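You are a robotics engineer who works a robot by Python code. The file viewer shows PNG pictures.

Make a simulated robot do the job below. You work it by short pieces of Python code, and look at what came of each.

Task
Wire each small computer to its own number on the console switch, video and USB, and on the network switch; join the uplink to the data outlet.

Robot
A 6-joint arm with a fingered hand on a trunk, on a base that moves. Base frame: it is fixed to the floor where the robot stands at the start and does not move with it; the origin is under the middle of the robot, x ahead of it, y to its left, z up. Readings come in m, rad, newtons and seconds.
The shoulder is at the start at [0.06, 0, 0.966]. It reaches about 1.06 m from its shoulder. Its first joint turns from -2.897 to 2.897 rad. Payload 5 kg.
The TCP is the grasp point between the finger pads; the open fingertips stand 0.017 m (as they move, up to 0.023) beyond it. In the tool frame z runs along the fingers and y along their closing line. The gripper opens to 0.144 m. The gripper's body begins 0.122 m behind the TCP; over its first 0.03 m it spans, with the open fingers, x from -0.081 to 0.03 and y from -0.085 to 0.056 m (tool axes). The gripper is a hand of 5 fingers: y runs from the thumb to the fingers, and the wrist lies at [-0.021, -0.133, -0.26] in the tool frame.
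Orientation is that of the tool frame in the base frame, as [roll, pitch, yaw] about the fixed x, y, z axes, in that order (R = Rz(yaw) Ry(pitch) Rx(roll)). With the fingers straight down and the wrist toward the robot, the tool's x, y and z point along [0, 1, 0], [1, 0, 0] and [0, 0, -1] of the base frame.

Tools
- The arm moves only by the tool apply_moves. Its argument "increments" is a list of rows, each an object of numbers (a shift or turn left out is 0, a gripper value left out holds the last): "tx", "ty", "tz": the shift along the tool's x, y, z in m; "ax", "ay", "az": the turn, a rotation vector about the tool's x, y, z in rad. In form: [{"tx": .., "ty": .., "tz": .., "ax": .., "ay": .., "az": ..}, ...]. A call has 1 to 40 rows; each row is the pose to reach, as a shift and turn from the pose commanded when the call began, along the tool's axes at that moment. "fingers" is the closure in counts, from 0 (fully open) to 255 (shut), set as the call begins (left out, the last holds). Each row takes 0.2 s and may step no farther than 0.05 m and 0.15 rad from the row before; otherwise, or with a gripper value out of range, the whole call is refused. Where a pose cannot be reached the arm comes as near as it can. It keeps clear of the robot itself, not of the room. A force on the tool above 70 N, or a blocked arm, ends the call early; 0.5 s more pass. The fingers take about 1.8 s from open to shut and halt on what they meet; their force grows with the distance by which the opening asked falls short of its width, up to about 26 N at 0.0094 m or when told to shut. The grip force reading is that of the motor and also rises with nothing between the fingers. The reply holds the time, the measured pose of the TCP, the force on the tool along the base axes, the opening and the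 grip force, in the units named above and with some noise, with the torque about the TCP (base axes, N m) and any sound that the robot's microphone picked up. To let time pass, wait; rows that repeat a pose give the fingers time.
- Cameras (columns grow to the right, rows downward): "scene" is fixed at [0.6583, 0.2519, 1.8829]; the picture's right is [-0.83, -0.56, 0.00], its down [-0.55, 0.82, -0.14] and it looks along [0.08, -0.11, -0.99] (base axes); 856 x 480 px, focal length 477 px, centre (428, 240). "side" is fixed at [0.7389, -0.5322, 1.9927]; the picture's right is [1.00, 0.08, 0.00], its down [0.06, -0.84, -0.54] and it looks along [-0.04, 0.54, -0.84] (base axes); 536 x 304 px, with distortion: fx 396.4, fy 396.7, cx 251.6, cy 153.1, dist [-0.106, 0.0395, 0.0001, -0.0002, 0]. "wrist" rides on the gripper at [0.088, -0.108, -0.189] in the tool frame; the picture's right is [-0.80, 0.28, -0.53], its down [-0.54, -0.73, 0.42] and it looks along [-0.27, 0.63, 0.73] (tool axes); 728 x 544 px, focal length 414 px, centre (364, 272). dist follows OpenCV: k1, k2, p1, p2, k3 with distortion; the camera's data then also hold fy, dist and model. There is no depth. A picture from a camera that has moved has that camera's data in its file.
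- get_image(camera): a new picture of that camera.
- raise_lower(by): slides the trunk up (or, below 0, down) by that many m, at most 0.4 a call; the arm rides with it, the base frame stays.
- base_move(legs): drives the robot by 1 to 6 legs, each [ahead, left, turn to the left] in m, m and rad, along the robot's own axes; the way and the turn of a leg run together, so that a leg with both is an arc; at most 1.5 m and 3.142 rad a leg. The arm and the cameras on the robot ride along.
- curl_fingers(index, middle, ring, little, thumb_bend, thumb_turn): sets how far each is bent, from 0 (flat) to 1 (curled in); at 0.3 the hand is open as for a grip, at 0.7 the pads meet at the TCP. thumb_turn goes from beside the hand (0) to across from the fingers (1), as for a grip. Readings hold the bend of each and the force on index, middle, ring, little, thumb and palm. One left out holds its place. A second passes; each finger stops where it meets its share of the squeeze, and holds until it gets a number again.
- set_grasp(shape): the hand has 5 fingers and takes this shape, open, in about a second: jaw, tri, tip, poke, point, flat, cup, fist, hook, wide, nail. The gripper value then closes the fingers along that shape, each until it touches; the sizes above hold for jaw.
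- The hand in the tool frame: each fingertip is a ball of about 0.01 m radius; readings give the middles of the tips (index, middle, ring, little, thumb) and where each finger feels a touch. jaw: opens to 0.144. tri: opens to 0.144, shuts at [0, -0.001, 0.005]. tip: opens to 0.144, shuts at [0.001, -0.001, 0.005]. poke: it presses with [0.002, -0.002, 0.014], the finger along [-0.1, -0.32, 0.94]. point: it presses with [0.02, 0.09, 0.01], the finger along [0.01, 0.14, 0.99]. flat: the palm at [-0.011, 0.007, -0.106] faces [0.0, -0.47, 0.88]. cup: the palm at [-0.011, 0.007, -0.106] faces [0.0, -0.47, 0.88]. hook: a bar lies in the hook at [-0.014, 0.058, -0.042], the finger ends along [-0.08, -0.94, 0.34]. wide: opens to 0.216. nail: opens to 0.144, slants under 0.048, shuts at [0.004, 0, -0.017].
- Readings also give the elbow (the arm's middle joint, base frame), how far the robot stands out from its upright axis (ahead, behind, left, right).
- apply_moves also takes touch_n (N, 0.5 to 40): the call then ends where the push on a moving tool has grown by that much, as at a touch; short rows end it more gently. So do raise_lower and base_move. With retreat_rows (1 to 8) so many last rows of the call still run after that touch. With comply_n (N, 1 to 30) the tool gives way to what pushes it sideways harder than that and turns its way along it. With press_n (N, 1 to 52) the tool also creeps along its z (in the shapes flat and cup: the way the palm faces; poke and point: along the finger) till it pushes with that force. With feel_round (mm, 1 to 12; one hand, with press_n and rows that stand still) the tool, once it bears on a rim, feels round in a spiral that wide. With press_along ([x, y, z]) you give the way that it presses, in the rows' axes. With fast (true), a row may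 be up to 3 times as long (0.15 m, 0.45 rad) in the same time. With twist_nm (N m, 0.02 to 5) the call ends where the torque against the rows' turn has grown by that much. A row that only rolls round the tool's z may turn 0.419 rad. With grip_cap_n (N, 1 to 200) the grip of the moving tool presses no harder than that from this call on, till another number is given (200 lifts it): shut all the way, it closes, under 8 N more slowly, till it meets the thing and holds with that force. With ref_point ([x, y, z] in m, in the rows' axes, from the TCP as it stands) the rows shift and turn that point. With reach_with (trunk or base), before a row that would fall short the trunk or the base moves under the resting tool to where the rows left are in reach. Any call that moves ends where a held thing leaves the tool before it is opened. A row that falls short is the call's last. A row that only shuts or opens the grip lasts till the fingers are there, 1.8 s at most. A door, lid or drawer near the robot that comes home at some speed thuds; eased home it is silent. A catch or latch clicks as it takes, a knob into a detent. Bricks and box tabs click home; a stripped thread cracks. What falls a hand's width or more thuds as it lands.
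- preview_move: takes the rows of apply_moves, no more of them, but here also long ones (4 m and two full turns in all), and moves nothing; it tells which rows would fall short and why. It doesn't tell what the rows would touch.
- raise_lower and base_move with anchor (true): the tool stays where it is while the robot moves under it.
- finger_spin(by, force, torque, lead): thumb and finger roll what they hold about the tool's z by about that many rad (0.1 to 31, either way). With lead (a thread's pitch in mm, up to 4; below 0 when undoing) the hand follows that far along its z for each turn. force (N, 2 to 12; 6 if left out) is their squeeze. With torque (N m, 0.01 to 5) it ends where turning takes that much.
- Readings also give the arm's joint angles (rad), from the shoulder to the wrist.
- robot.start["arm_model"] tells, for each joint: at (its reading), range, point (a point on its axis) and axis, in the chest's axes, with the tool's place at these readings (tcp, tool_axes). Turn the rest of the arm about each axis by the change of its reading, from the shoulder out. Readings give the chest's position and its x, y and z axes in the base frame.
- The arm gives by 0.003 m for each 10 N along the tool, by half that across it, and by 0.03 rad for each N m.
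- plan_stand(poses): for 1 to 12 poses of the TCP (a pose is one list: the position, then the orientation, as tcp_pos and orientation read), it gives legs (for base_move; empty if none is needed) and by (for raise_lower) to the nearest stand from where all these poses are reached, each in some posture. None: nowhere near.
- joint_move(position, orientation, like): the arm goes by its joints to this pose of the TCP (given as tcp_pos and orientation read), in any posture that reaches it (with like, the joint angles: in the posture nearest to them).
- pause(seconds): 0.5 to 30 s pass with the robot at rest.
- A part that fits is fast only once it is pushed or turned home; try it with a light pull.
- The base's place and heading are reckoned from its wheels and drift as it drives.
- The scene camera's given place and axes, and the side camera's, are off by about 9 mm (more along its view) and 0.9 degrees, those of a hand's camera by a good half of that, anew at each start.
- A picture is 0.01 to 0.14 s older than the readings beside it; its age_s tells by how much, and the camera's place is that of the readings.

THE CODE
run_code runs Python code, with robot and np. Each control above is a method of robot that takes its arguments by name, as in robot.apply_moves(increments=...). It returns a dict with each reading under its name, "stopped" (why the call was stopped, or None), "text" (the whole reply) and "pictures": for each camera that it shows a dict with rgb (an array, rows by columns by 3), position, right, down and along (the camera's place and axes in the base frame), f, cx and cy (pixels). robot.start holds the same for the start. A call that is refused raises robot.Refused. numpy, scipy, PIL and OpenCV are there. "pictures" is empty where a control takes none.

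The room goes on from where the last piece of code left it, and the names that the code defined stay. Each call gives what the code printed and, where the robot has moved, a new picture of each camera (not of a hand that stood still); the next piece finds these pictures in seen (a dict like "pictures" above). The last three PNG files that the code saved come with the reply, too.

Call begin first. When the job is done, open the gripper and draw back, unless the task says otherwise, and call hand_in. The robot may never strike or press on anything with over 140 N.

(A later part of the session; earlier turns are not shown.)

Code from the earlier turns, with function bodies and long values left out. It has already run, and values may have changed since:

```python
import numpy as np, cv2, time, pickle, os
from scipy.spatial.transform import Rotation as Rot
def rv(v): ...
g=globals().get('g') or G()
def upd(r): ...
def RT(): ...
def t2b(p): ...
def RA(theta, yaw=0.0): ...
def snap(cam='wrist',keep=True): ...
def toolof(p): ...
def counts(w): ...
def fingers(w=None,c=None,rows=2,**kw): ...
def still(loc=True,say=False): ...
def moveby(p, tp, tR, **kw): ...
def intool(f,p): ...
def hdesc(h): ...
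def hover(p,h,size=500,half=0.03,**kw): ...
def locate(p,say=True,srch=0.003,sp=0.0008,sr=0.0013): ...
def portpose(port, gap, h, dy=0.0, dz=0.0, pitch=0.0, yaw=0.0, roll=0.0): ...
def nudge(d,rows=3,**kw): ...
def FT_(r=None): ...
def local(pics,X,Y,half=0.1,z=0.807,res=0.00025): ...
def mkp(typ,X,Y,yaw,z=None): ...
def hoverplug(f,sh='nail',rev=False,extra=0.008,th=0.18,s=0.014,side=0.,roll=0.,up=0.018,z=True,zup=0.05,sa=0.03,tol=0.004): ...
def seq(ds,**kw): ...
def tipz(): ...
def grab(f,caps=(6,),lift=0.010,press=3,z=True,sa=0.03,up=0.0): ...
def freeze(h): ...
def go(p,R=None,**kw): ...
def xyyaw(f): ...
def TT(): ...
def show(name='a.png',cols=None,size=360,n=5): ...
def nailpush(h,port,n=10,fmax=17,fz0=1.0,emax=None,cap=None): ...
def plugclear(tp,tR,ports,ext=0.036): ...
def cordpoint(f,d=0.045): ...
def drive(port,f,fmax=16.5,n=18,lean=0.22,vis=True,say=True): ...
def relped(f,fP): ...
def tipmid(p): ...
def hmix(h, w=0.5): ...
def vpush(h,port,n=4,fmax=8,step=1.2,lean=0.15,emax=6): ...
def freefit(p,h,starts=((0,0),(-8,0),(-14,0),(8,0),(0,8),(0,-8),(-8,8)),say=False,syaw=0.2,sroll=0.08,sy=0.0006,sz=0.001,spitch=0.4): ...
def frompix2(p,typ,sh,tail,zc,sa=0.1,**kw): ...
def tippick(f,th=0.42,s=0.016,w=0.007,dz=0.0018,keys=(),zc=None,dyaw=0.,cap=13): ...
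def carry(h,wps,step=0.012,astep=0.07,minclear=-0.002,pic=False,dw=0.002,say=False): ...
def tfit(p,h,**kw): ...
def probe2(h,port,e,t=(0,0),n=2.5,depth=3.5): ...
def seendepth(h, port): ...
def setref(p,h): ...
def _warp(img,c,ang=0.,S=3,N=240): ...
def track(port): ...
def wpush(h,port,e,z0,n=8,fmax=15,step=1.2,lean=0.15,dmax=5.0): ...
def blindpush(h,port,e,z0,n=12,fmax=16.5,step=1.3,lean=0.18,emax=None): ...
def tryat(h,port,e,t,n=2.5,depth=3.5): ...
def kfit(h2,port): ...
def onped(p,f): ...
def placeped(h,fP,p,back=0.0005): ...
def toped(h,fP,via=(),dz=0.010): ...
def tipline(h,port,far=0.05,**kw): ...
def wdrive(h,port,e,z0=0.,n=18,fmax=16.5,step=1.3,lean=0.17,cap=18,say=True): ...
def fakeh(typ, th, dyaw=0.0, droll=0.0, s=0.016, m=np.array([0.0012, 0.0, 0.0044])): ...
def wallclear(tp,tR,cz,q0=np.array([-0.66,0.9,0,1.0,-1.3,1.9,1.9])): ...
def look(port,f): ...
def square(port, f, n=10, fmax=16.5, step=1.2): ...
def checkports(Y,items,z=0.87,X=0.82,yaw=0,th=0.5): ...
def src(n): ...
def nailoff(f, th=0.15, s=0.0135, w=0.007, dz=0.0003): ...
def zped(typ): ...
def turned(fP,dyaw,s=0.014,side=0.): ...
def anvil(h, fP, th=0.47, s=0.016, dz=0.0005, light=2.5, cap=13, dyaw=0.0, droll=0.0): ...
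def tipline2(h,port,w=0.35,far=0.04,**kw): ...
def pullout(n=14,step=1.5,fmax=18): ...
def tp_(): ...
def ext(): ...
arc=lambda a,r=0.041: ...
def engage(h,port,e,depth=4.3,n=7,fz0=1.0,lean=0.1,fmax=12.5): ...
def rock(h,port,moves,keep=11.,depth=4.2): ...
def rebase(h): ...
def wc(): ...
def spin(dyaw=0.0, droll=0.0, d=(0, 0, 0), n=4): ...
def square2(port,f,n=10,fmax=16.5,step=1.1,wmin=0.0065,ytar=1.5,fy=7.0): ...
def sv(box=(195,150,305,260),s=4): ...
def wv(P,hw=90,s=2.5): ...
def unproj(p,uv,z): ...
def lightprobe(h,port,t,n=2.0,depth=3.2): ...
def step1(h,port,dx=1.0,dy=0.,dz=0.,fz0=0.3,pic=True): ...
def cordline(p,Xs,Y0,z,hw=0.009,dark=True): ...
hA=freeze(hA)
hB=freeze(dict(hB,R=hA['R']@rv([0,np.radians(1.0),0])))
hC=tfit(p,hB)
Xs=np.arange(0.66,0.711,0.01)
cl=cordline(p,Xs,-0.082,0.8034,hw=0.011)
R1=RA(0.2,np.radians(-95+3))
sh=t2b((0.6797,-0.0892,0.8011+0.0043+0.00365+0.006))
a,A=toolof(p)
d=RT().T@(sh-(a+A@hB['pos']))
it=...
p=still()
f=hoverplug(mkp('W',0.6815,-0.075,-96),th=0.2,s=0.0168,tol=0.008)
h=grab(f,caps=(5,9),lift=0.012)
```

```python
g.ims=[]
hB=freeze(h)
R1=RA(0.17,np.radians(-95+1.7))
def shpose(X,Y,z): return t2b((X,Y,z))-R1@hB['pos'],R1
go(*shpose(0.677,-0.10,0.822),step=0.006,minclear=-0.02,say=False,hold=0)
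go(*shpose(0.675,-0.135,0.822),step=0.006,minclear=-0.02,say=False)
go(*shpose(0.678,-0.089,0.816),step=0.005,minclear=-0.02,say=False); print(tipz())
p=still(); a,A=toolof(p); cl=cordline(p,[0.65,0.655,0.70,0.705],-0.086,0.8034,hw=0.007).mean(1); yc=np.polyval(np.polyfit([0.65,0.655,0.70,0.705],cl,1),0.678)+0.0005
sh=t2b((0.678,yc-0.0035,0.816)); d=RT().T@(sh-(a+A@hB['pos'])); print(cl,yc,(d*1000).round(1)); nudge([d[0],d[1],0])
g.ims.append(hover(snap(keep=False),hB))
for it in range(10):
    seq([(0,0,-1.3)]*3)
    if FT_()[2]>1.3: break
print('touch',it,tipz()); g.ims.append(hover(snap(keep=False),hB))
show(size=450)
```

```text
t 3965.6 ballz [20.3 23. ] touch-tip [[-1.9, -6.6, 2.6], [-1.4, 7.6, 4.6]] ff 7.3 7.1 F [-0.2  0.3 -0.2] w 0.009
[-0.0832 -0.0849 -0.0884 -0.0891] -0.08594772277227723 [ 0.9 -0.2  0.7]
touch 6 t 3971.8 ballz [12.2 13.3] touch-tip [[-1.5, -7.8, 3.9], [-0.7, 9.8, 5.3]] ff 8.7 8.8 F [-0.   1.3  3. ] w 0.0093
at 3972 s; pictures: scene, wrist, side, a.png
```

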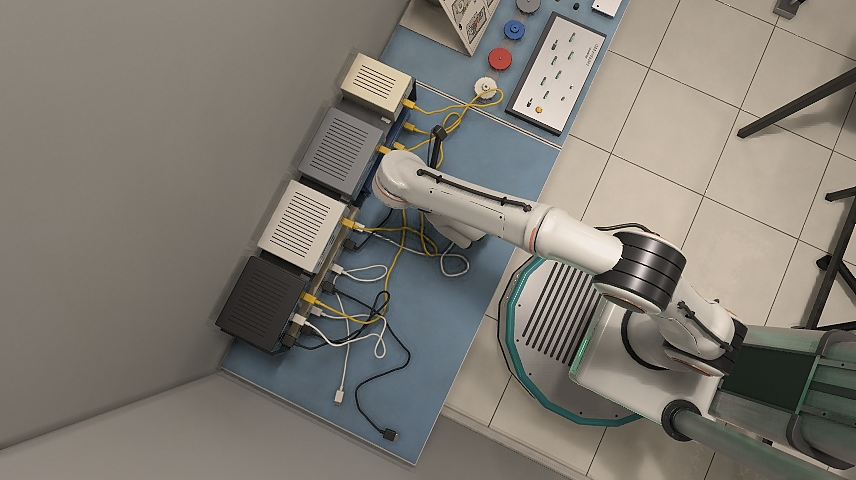

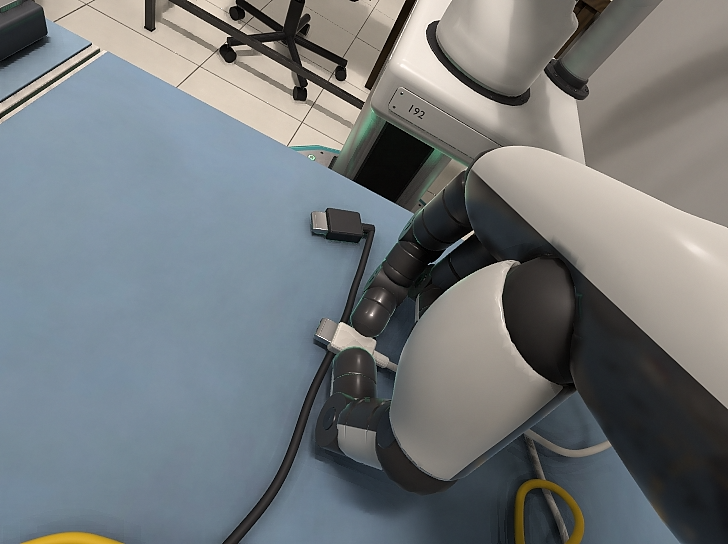

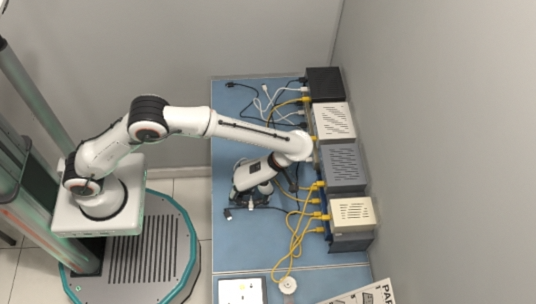

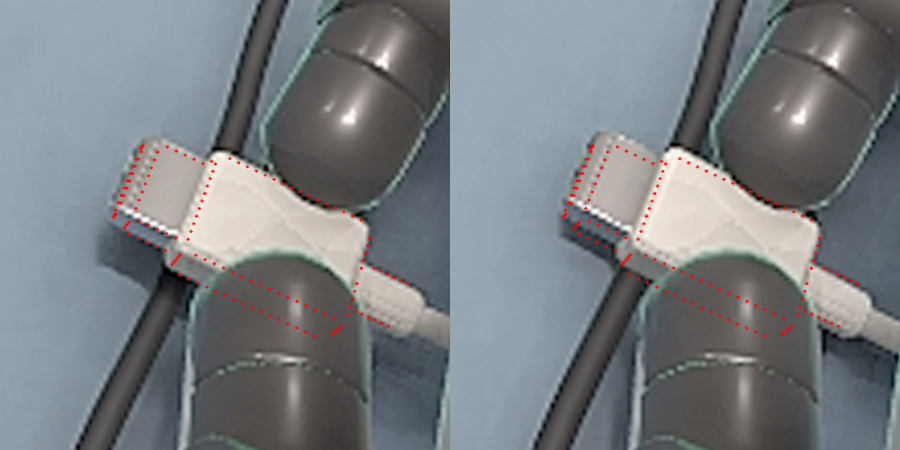

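```python
g.ims=[]
bk=RT().T@(-(g.R@hB['R'][:,0])); bk[2]=0; bk/=np.linalg.norm(bk)
d=lambda b,z:(bk[0]*b,bk[1]*b,z)
seq([d(0.3,-0.8),d(0.8,-2.2),d(1.0,-3.0),d(1.0,-3.0)],fingers=counts(0.0142),grip_cap_n=200); print('slid',tipz()); g.ims.append(hover(snap(keep=False),hB))
fingers(c=255,rows=4,grip_cap_n=8); g.cap=8; print('shut',tipz()); g.ims.append(hover(snap(keep=False),hB))
show(size=450)
```

```text
slid t 3973.8 ballz [ 8.8 11.3] touch-tip [[-2.6, -5.5, 6.9], [-3.9, 8.7, 7.6]] ff 0.6 0.8 F [0.6 1.  1.2] w 0.0135
shut t 3975.1 ballz [ 8.5 10.6] touch-tip [[-0.3, -8.1, -0.3], [-0.2, 8.6, 2.3]] ff 6.2 6.8 F [0.2 0.1 1.1] w 0.0112
at 3975 s; pictures: scene, wrist, side, a.png
```

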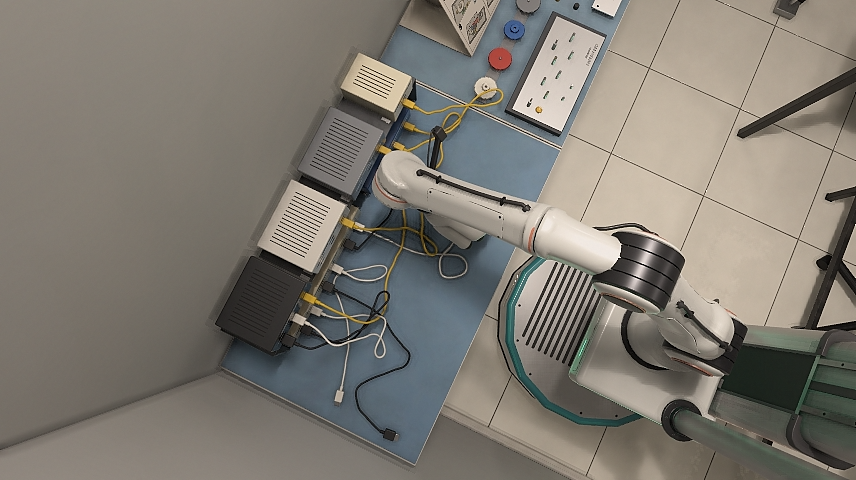

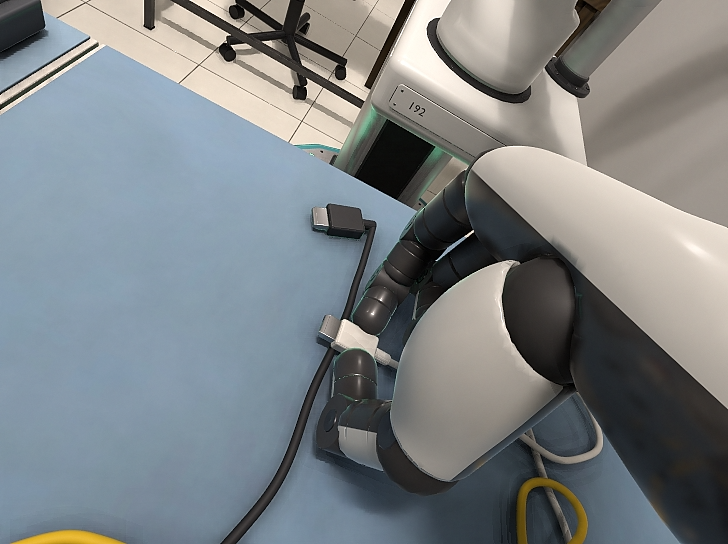

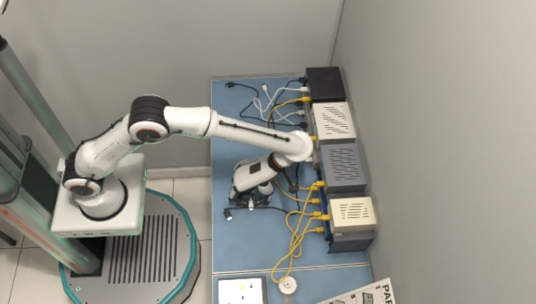

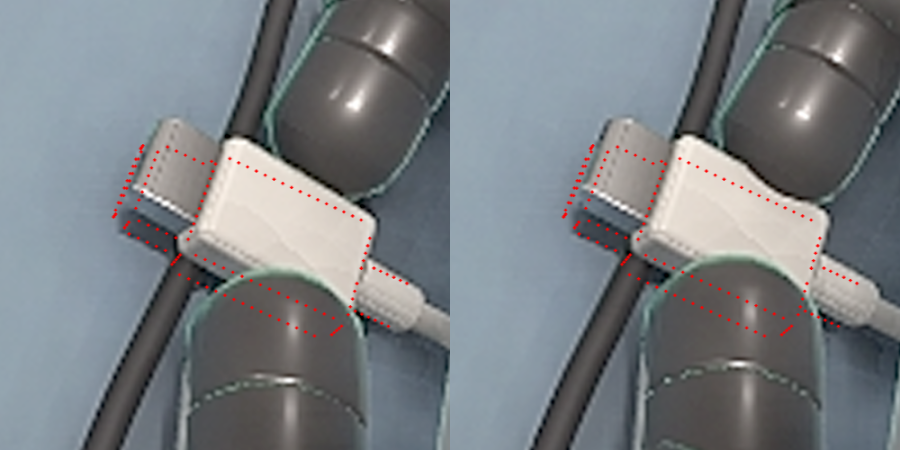

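```python
print(src('refit')); print(src('inhand')); print(src('freefit'))
g.ims=[]
p=still(); a,A=toolof(p)
Rp=RT()@rv([0,0,np.radians(-95)])@rv([0,-np.radians(7.7),0]); pos=a+A@hB['pos']; pos[2]=0.8095
f0=dict(hB,R=Rp,pos=pos); f0.pop('h0',None); h0=intool(f0,p); h0.pop('h0',None); print('guess',hdesc(h0))
h1=freefit(p,freeze(h0),starts=((0,0),(3,0),(-3,0)),syaw=0.05,sroll=0.03,sz=0.0004,spitch=0.04); print('fit  ',hdesc(h1)); g.ims.append(hover(p,h1))
show(size=450)
```

```text
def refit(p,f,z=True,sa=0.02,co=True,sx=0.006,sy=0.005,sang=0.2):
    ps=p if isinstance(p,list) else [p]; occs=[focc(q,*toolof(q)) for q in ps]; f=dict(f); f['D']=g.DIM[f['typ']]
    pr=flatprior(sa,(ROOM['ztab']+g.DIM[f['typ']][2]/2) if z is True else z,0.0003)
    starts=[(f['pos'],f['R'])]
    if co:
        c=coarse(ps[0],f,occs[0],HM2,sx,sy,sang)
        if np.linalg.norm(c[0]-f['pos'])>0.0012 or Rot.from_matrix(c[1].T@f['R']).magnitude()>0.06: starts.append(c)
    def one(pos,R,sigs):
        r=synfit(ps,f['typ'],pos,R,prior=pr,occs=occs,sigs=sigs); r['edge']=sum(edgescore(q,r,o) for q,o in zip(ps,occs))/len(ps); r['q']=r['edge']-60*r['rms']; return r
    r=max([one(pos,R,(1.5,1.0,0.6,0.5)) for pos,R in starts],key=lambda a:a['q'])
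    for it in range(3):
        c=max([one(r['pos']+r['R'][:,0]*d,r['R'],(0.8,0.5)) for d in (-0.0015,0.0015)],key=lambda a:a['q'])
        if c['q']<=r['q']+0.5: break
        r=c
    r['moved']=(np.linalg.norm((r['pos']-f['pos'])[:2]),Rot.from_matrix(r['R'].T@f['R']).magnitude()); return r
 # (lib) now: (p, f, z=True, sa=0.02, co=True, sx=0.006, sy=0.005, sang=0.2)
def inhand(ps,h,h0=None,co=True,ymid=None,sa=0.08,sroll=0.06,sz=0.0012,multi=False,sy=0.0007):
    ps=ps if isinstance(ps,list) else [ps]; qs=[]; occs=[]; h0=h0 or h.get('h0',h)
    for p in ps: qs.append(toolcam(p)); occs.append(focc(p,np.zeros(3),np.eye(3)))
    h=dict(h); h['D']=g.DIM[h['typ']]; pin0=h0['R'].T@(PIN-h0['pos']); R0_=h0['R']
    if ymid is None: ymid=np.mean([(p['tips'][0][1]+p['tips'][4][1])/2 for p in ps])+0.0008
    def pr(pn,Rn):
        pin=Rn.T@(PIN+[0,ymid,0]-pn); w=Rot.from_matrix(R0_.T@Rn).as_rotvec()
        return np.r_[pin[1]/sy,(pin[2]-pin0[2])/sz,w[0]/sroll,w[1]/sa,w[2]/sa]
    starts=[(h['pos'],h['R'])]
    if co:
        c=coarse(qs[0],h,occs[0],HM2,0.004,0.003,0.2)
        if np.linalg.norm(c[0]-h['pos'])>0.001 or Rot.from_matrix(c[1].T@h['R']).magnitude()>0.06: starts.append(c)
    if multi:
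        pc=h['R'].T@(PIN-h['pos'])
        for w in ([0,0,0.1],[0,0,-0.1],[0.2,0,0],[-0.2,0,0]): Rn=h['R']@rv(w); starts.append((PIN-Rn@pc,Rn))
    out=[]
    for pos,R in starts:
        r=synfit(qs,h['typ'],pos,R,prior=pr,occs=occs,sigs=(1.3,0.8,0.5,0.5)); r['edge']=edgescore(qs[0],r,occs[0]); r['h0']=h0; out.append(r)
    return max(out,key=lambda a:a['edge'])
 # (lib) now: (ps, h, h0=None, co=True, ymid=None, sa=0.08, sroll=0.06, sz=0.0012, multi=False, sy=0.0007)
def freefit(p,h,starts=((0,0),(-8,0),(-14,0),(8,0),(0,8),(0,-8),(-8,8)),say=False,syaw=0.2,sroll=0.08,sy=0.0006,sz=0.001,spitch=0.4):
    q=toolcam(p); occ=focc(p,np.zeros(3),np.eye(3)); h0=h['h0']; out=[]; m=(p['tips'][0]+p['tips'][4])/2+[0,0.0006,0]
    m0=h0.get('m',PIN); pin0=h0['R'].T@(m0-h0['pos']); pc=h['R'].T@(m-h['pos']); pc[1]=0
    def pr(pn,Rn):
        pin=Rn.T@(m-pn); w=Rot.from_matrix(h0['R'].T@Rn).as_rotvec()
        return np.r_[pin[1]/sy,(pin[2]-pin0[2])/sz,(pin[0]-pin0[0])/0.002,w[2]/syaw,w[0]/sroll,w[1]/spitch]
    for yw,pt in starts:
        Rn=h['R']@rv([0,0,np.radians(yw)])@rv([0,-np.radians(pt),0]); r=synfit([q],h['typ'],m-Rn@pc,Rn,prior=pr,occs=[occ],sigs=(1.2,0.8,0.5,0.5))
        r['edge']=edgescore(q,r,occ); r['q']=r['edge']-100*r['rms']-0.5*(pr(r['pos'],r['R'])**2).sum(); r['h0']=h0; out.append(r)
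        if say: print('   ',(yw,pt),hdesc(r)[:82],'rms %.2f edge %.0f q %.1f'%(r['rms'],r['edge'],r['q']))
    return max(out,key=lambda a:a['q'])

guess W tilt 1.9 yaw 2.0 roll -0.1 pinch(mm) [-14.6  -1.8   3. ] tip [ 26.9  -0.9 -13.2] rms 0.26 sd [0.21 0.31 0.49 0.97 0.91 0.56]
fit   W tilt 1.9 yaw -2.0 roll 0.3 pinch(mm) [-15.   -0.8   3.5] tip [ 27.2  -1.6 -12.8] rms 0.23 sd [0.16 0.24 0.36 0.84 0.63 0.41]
at 3976 s; pictures: scene, wrist, side, a.png
```

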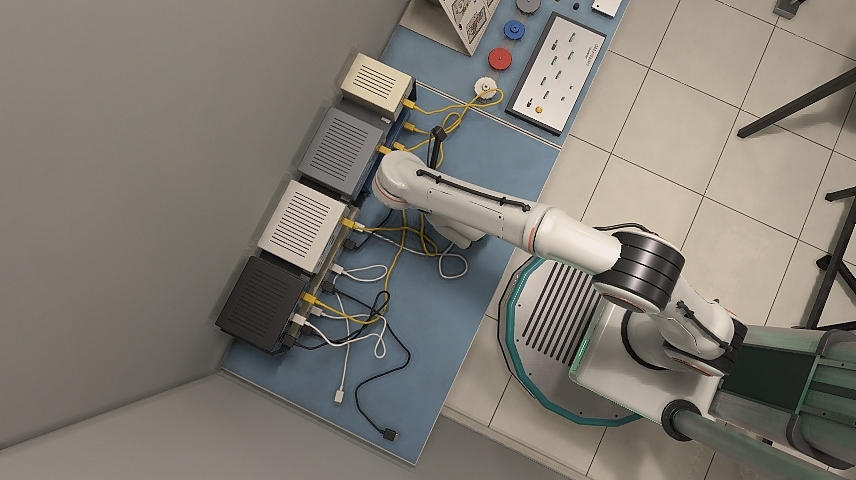

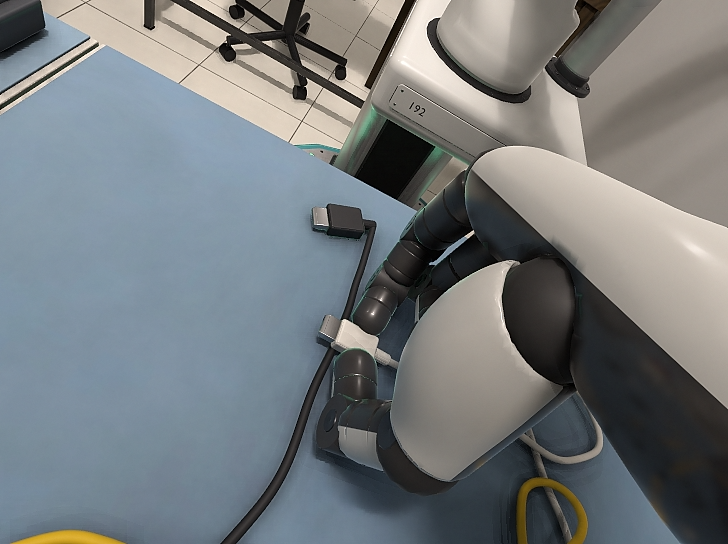

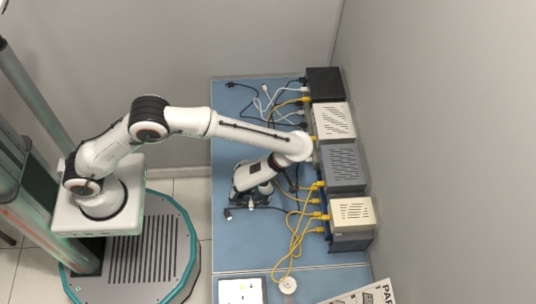

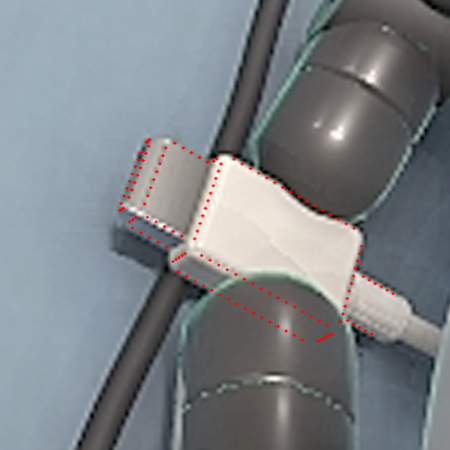

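```python
T=np.array(g.r['fingertips']); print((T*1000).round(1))
m=(T[0]+T[4])/2
for th in (0.17,0.32,0.40,0.45,0.5):
    R=RA(th,0); print(th,((T-m)@R.T*1000)[:,2].round(1))
print(src('spin')); print(src('about'))
```

```text
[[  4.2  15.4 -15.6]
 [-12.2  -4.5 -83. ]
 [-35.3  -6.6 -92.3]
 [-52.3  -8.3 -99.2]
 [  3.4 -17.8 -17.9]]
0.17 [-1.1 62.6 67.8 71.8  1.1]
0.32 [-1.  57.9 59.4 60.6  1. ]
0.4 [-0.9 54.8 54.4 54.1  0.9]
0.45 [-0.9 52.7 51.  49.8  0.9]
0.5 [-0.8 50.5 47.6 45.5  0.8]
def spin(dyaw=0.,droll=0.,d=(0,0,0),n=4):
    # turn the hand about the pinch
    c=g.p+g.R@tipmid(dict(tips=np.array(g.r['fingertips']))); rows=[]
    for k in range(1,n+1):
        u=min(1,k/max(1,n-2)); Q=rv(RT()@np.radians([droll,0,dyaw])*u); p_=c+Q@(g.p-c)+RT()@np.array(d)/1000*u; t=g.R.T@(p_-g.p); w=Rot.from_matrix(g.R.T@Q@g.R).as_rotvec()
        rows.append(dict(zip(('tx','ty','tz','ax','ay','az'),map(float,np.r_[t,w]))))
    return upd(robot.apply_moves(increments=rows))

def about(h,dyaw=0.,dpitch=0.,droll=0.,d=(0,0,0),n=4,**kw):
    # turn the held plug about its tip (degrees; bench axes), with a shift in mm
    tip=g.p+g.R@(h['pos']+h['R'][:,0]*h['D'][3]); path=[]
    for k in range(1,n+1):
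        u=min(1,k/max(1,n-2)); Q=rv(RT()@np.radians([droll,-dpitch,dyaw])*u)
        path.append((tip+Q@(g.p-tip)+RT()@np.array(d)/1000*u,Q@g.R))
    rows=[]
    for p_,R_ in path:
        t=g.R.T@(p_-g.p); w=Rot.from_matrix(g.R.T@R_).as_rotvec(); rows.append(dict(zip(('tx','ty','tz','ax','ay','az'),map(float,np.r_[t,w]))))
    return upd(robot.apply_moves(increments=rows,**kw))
at 3976 s; pictures: none, as the robot has not moved
```

```python
g.ims=[]
def tiltback(da,dz=0.,n=5):
    c=g.p+g.R@tipmid(dict(tips=np.array(g.r['fingertips']))); ax=g.R[:,1].copy(); ax[2]=0; ax/=np.linalg.norm(ax); rows=[]
    s=np.sign((rv(ax*0.01)@g.R)[:,2]@(g.R[:,0]*[1,1,0])-g.R[:,2]@(g.R[:,0]*[1,1,0]))
    for k in range(1,n+1):
        u=min(1,k/max(1,n-2)); Q=rv(ax*s*da*u); p_=c+Q@(g.p-c)+np.array([0,0,dz*u]); t=g.R.T@(p_-g.p); w=Rot.from_matrix(g.R.T@Q@g.R).as_rotvec()
        rows.append(dict(zip(('tx','ty','tz','ax','ay','az'),map(float,np.r_[t,w]))))
    return upd(robot.apply_moves(increments=rows))
thnow=lambda: float(np.arcsin(g.R[2,0]))
print(thnow(),np.arcsin(RA(0.3,0)[2,0]))
fingers(c=255,rows=2,grip_cap_n=6); g.cap=6
for k in range(3):
    tiltback(0.105,0.0003); print('%.2f'%thnow(),tipz()); g.ims.append(hover(snap(keep=False),h1))
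    if abs(FT_()[2])>5 or g.r['finger forces'][0]<1: break
show(size=400)
```

```text
0.16799999999999998 0.2999999999999999
0.27 t 3977.1 ballz [10.2 11.2] touch-tip [[-1.4, -8.2, 0.5], [1.3, 9.4, -0.3]] ff 5.4 5.5 F [ 0.3  0.  -0.4] w 0.0116
0.38 t 3978.2 ballz [10.  10.8] touch-tip [[-1.5, -7.9, 1.4], [0.1, 9.1, -0.3]] ff 5.4 5.6 F [0.  0.2 0. ] w 0.0116
0.48 t 3979.5 ballz [ 9.8 11.9] touch-tip [[0.7, -7.4, -0.1], [1.1, 8.9, -0.8]] ff 5.5 5.3 F [0.1 0.4 0.5] w 0.0115
at 3980 s; pictures: scene, wrist, side, a.png
```

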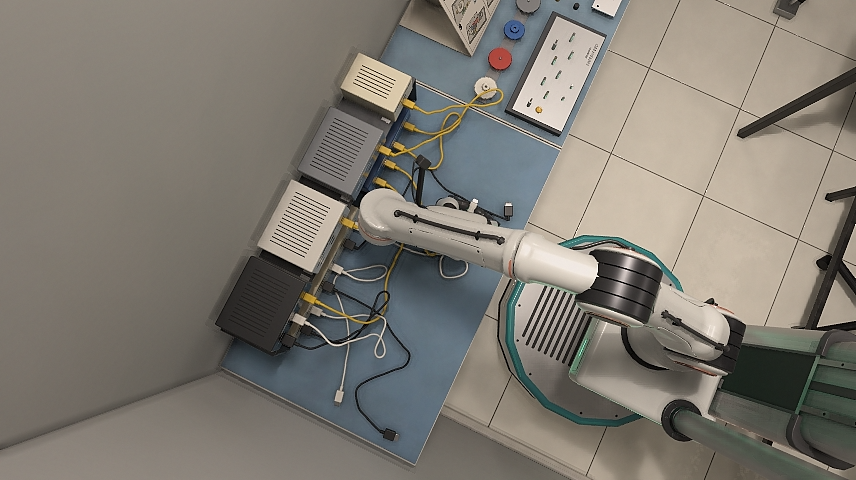

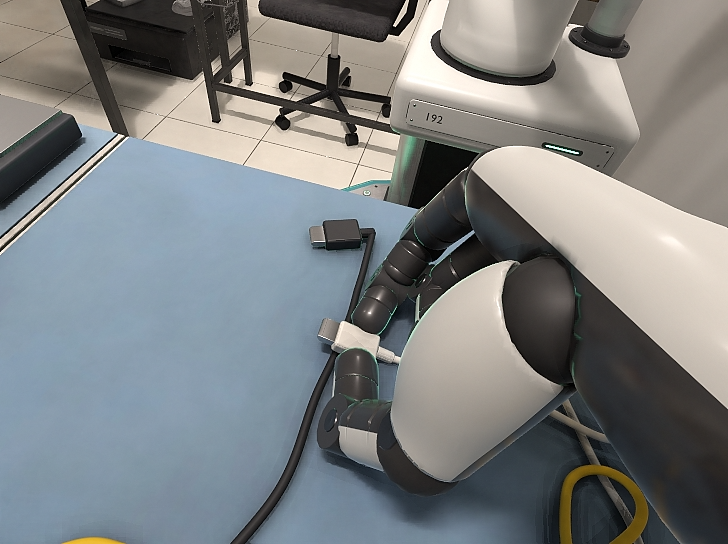

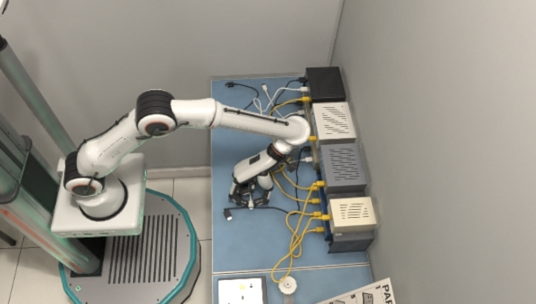

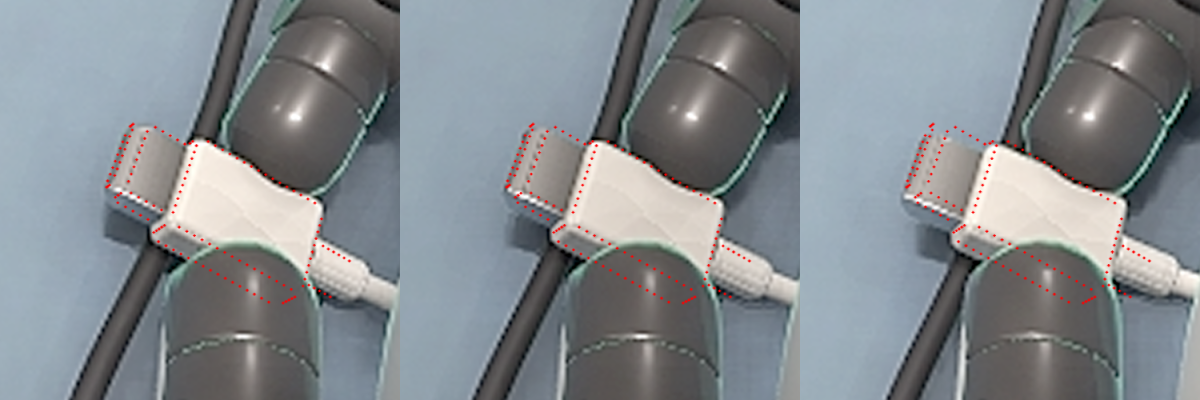

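```python
g.ims=[]
p=still()
h2=freefit(p,freeze(h1),starts=((0,0),(0,-6),(0,-12),(0,-18)),syaw=0.05,sroll=0.03,sz=0.0006,spitch=0.4,say=True); print('fit  ',hdesc(h2)); g.ims.append(hover(p,h2))
show(size=450)
```

```text
(0, 0) W tilt 10.8 yaw -3.3 roll 1.1 pinch(mm) [-14.8  -0.4   3.8] tip [26.  -1.9 -8.8] r rms 0.25 edge 49 q 23.4
    (0, -6) W tilt 10.8 yaw -3.4 roll 1.2 pinch(mm) [-14.8  -0.4   3.8] tip [26.  -1.9 -8.8] r rms 0.25 edge 49 q 23.6
    (0, -12) W tilt 10.8 yaw -3.4 roll 1.2 pinch(mm) [-14.8  -0.4   3.8] tip [26.  -1.9 -8.8] r rms 0.25 edge 49 q 23.5
    (0, -18) W tilt 10.8 yaw -3.3 roll 1.2 pinch(mm) [-14.8  -0.4   3.8] tip [26.  -1.9 -8.8] r rms 0.25 edge 49 q 23.6
fit   W tilt 10.8 yaw -3.3 roll 1.2 pinch(mm) [-14.8  -0.4   3.8] tip [26.  -1.9 -8.8] rms 0.25 sd [0.18 0.27 0.41 0.98 0.86 0.52]
at 3980 s; pictures: scene, wrist, side, a.png
```

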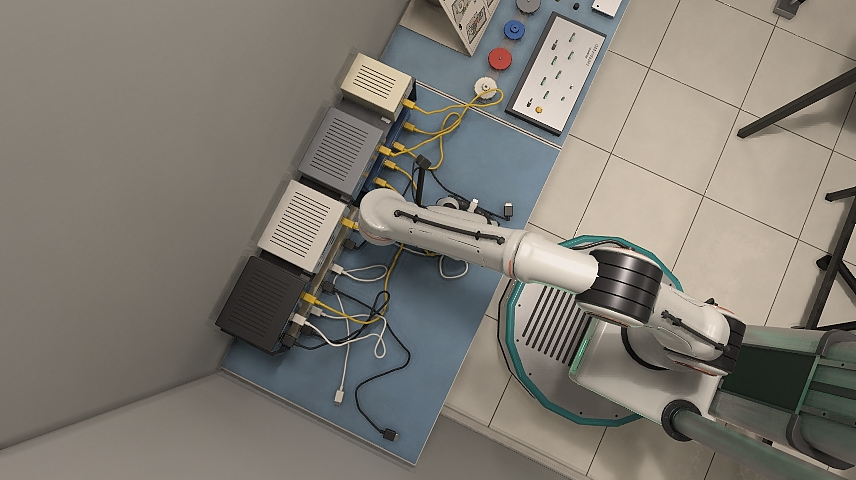

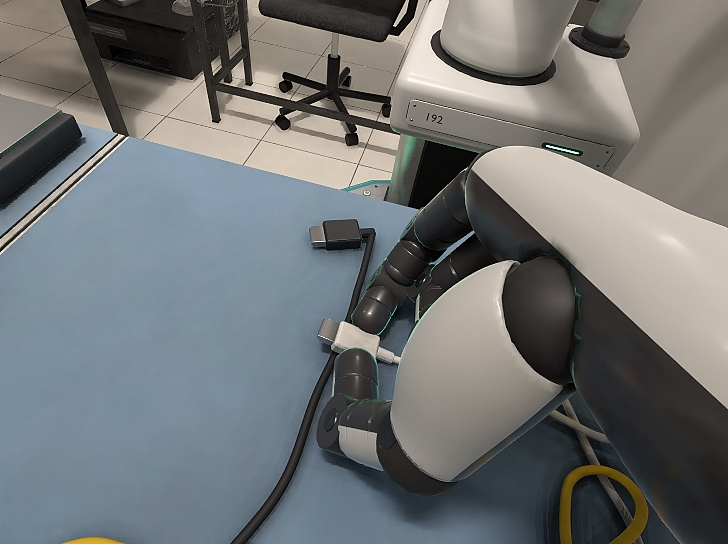

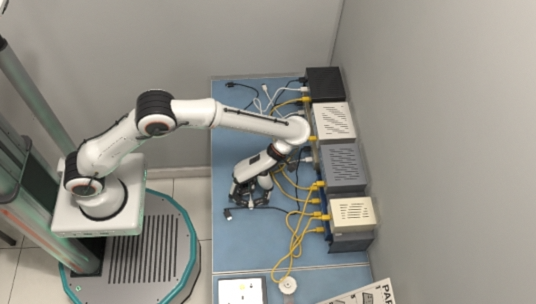

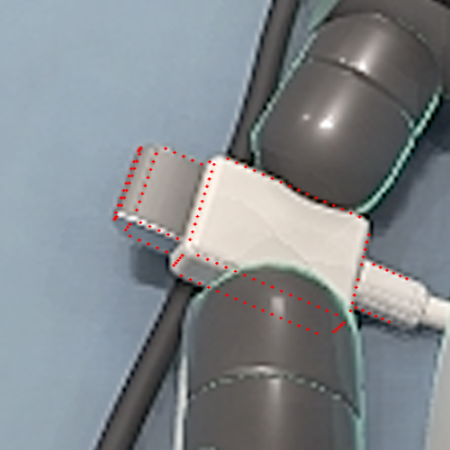

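```python
g.ims=[]
for k in range(2):
    tiltback(0.075,0.0); print('%.2f'%thnow(),tipz())
    if abs(FT_()[2])>5: break
p=still()
h3=freefit(p,freeze(h2),starts=((0,0),(0,-8)),syaw=0.05,sroll=0.03,sz=0.0006,spitch=0.4); print('fit  ',hdesc(h3)); g.ims.append(hover(p,h3))
fingers(c=255,rows=3,grip_cap_n=12); g.cap=12
go(g.p+[0,0,0.015],step=0.003,minclear=-0.03,say=False); print(tipz())
p=still(); h4=freefit(p,freeze(h3),starts=((0,0),),syaw=0.05,sroll=0.03,sz=0.0006,spitch=0.2); print('lift ',hdesc(h4)); g.ims.append(hover(p,h4))
fingers(c=255,rows=3,grip_cap_n=19); g.cap=19; upd(robot.pause(seconds=2)); print(tipz())
p=still(); h5=freefit(p,freeze(h4),starts=((0,0),),syaw=0.05,sroll=0.03,sz=0.0006,spitch=0.2); print('firm ',hdesc(h5)); g.ims.append(hover(p,h5))
show(size=400)
```

```text
0.56 t 3981.1 ballz [10.1 12.3] touch-tip [[-0.9, -6.5, 1.5], [-0.4, 8.8, -0.6]] ff 6.8 5.6 F [-0.1  0.4  2.3] w 0.0104
0.63 t 3982.2 ballz [ 8.1 10.7] touch-tip [[0.1, -6.2, 0.3], [-0.9, 8.3, 0.7]] ff 6.7 5.1 F [-0.9 -0.1  2.4] w 0.0104
fit   W tilt 18.9 yaw -4.2 roll 1.6 pinch(mm) [-15.1  -0.3   3.8] tip [24.9 -2.1 -5.6] rms 0.24 sd [0.18 0.25 0.35 0.9  0.82 0.5 ]
t 3985.2 ballz [26.2 27.8] touch-tip [[-0.5, -6.8, 0.5], [0.2, 8.8, 0.6]] ff 10.5 10.4 F [ 0.7  0.3 -0.4] w 0.0104
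lift  W tilt 15.5 yaw -3.0 roll 2.3 pinch(mm) [-15.    0.    3.6] tip [25.5 -1.4 -7.1] rms 0.22 sd [0.18 0.25 0.37 0.98 0.76 0.48]
t 3988.3 ballz [27.7 27.9] touch-tip [[-0.8, -5.5, 1.1], [1.8, 8.7, 0.8]] ff 16.7 16.8 F [-0.1  0.3 -0.2] w 0.0098
firm  W tilt 15.1 yaw -5.3 roll 2.4 pinch(mm) [-15.6  -0.1   2.8] tip [26.3 -2.5 -7.9] rms 0.21 sd [0.18 0.26 0.38 0.99 0.79 0.5 ]
at 3989 s; pictures: scene, wrist, side, a.png
```

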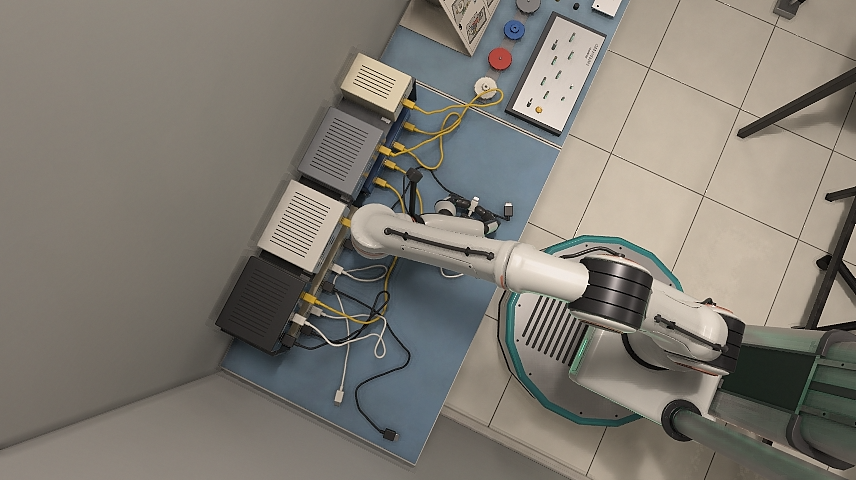

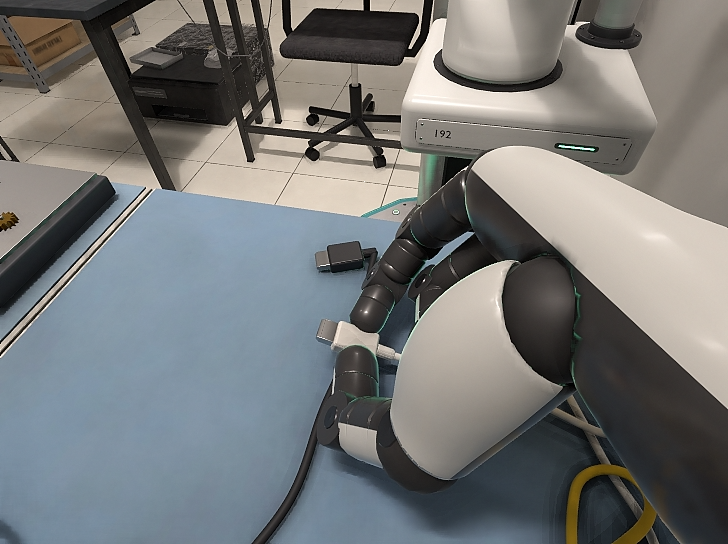

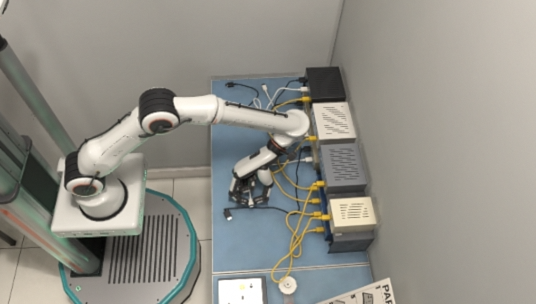

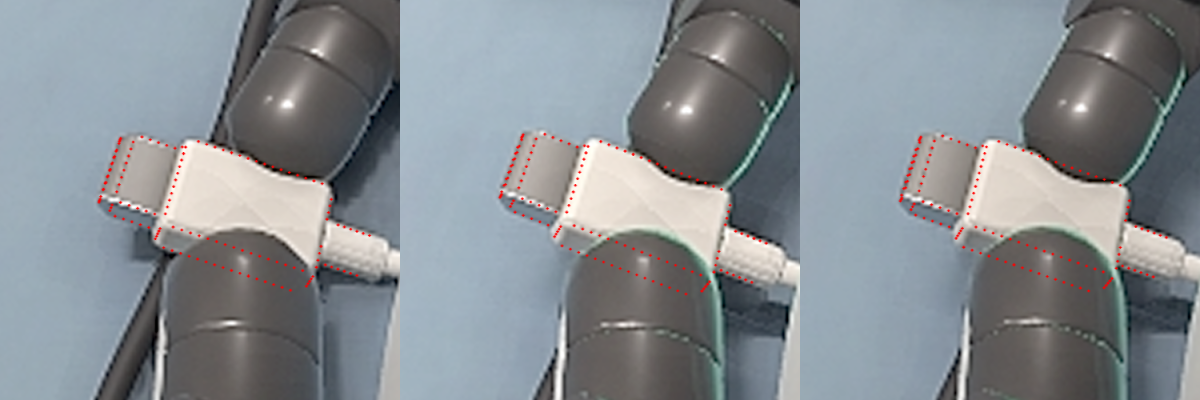

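```python
g.ims=[]
fingers(c=255,rows=2,grip_cap_n=15); g.cap=15
h=dict(h5); h['pos']=0.5*(h4['pos']+h5['pos']); h['R']=h5['R']@rv(0.3*Rot.from_matrix(h5['R'].T@h4['R']).as_rotvec()); h=freeze(h); print(hdesc(h))
wps=[(0.68,-0.07,0.86,-85),(0.69,-0.04,0.92,-40),(0.74,-0.03,0.96,-5),(0.80,-0.035,0.94,2)]
for w in wps:
    carry(h,[w],step=0.008,astep=0.05,dw=0.0015); sv((200,100,340,240),3)
    if g.lost: break
if not g.lost:
    port='C3U'; hm,e=tipline2(h,port,w=0.5)
show(size=330)
```

```text
W tilt 15.2 yaw -4.6 roll 2.4 pinch(mm) [-15.3   0.1   3.2] tip [25.9 -2.  -7.5] rms 0.21 sd [0.18 0.26 0.38 0.99 0.79 0.5 ]
  [0.68, -0.07, 0.86, -85.0] t 3991.8 ballz [59.7 61.5] touch-tip [[0.3, -7.1, -1.2], [-0.1, 8.3, 1.6]] ff 13.6 13.7 F [-0.2  0.5  0.2] w 0.0091
  [0.69, -0.04, 0.92, -40.0] t 3995.4 ballz [120.6 122.3] touch-tip [[0.5, -7.8, -1.0], [0.1, 8.9, 1.7]] ff 13.9 14.0 F [ 0.4 -0.8 -0.3] w 0.0091
  [0.74, -0.03, 0.96, -5.0] t 3998.5 ballz [164.4 164.8] touch-tip [[-0.3, -5.5, 0.3], [-0.2, 8.7, 0.9]] ff 14.0 14.1 F [-0.5 -0.4  0.1] w 0.0091
  [0.8, -0.035, 0.94, 2.0] t 4000.7 ballz [141.5 141.9] touch-tip [[-0.5, -5.4, -0.2], [-0.2, 9.2, 0.6]] ff 14.0 14.1 F [ 0.2  0.3 -0.3] w 0.0091
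far  W tilt 8.4 yaw -4.3 roll 3.9 pinch(mm) [-15.2  -0.4   3.1] tip [ 26.8  -2.5 -10.5] rms 0
line W tilt 15.4 yaw -5.1 roll 2.4 pinch(mm) [-15.3  -0.6   2.9] tip [26.  -2.9 -7.8] rms 0.5 
 use W tilt 13.5 yaw -4.7 roll 2.8 pinch(mm) [-15.2  -0.1   3. ] tip [26.1 -2.3 -8.4] [-14.    1.2  -1. ] [-0.   1.7 -0.1] t 4005.6 ballz [132.8 132.8] touch-tip [[0.0, -5.6, -0.1], [0.3, 8.8, 1.2]] ff 14.1 14.1 F [-0.4 -0.1 -0.2] w 0.0091
  near [-5.  -0.   0.1] [ 0.   0.2 -0. ] (15, 0.14, array([-0.9, -0.1,  0.1,  0. ,  0.4,  0. ]))
at 4007 s; pictures: scene, wrist, side, a.png
```

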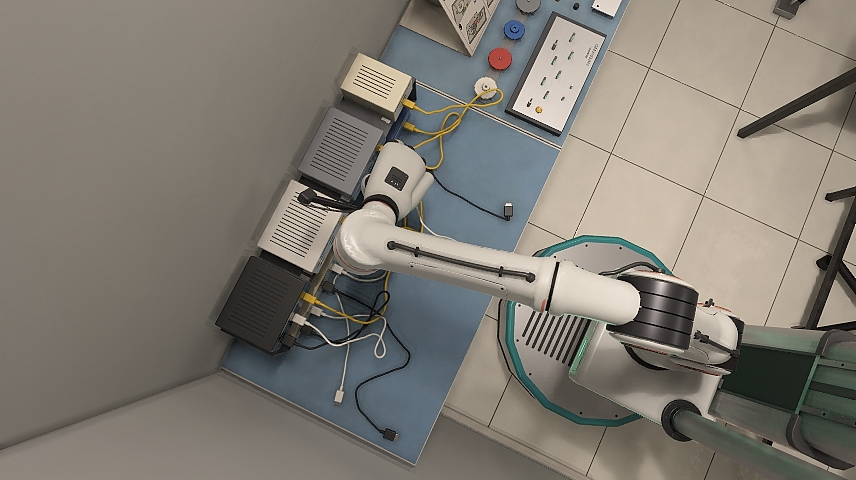

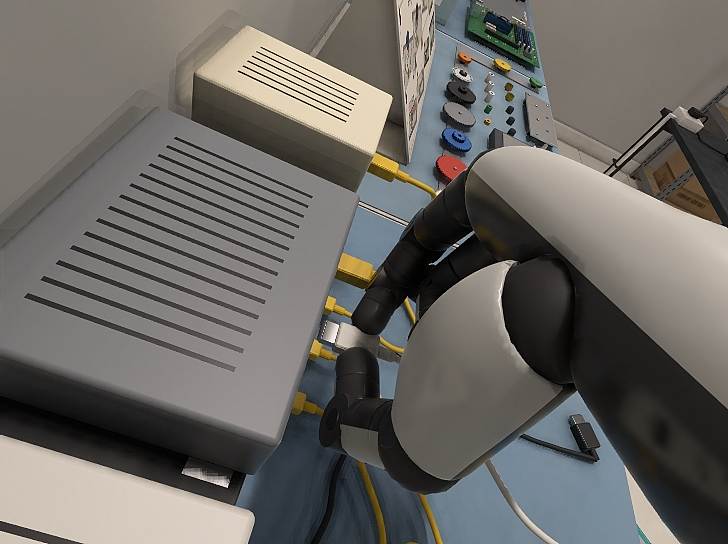

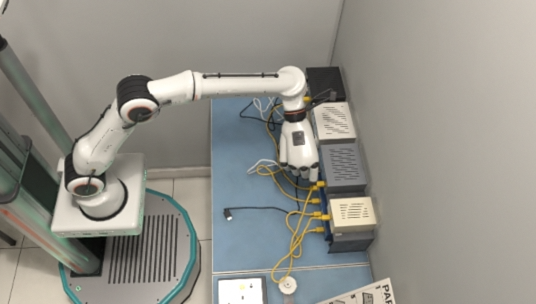

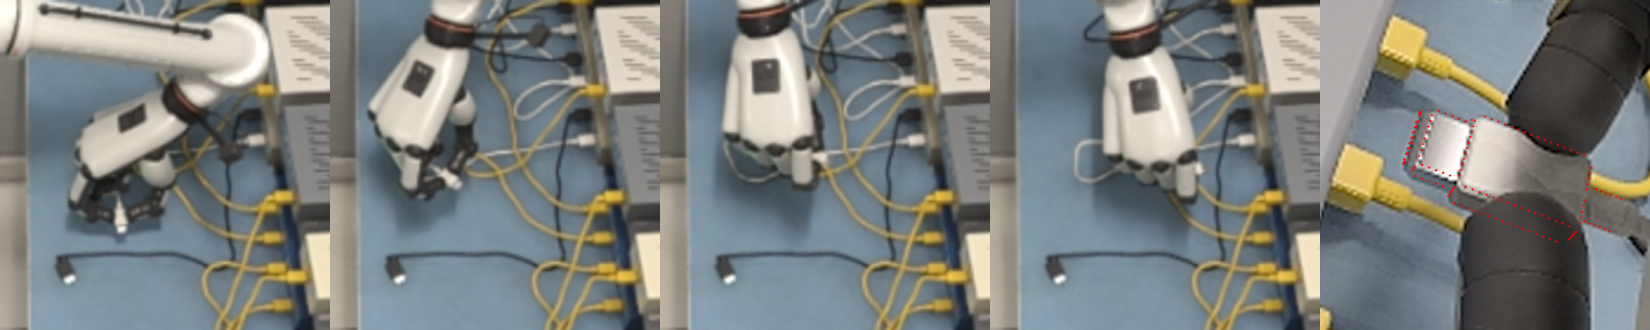

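```python
g.ims=[]
hm=dict(h); hm['pos']=h['pos']+np.array([0,-0.00045,-0.0001]); hm=freeze(hm); print(hdesc(hm))
print(wallclear(*portpose(port,-0.0091,hm),g.cp[2],q0=g.q))
p=still(); locate(p,say=False); moveby(p,*portpose(port,0.010,hm),step=0.004,astep=0.03,minclear=-0.015,touch_n=5,say=False)
p=still(); locate(p,say=False); setref(p,hm); g.ims.append(hover(p,hm)); h6=tfit(p,hm); print(hdesc(h6))
moveby(p,*portpose(port,0.004,hm),step=0.004,minclear=-0.015,touch_n=4,say=False)
upd(robot.pause(seconds=0.5)); g.snap=False
e=lightprobe(hm,port,(0.1,0.0))
r,e2,w,sc=track(port); print(e2.round(1),w,sc); g.ims.append(hover(g.lastp,hm))
show(size=450)
```

```text
W tilt 15.2 yaw -4.6 roll 2.4 pinch(mm) [-15.3  -0.4   3.1] tip [25.9 -2.4 -7.6] rms 0.21 sd [0.18 0.26 0.38 0.99 0.79 0.5 ]
(0.0, 1.06, 1.2, 0.3368, 'j6', 0.011)
W tilt 11.1 yaw -6.3 roll 3.8 pinch(mm) [-15.   -0.5   3. ] tip [26.2 -3.4 -9.5] rms 0.48 sd [0.19 0.27 0.42 1.04 1.03 0.68]
  try (0.1, 0.0) stop [-4.2  0.5  0.2] F [-2.   0.5  0.5] Ty -0.03 ff 17.0 w 0.0092 
      from [-4.2  0.2  0.2]
[-4.2  0.5  0.2] 0.0 0.99030906
at 4013 s; pictures: scene, wrist, side, a.png
```

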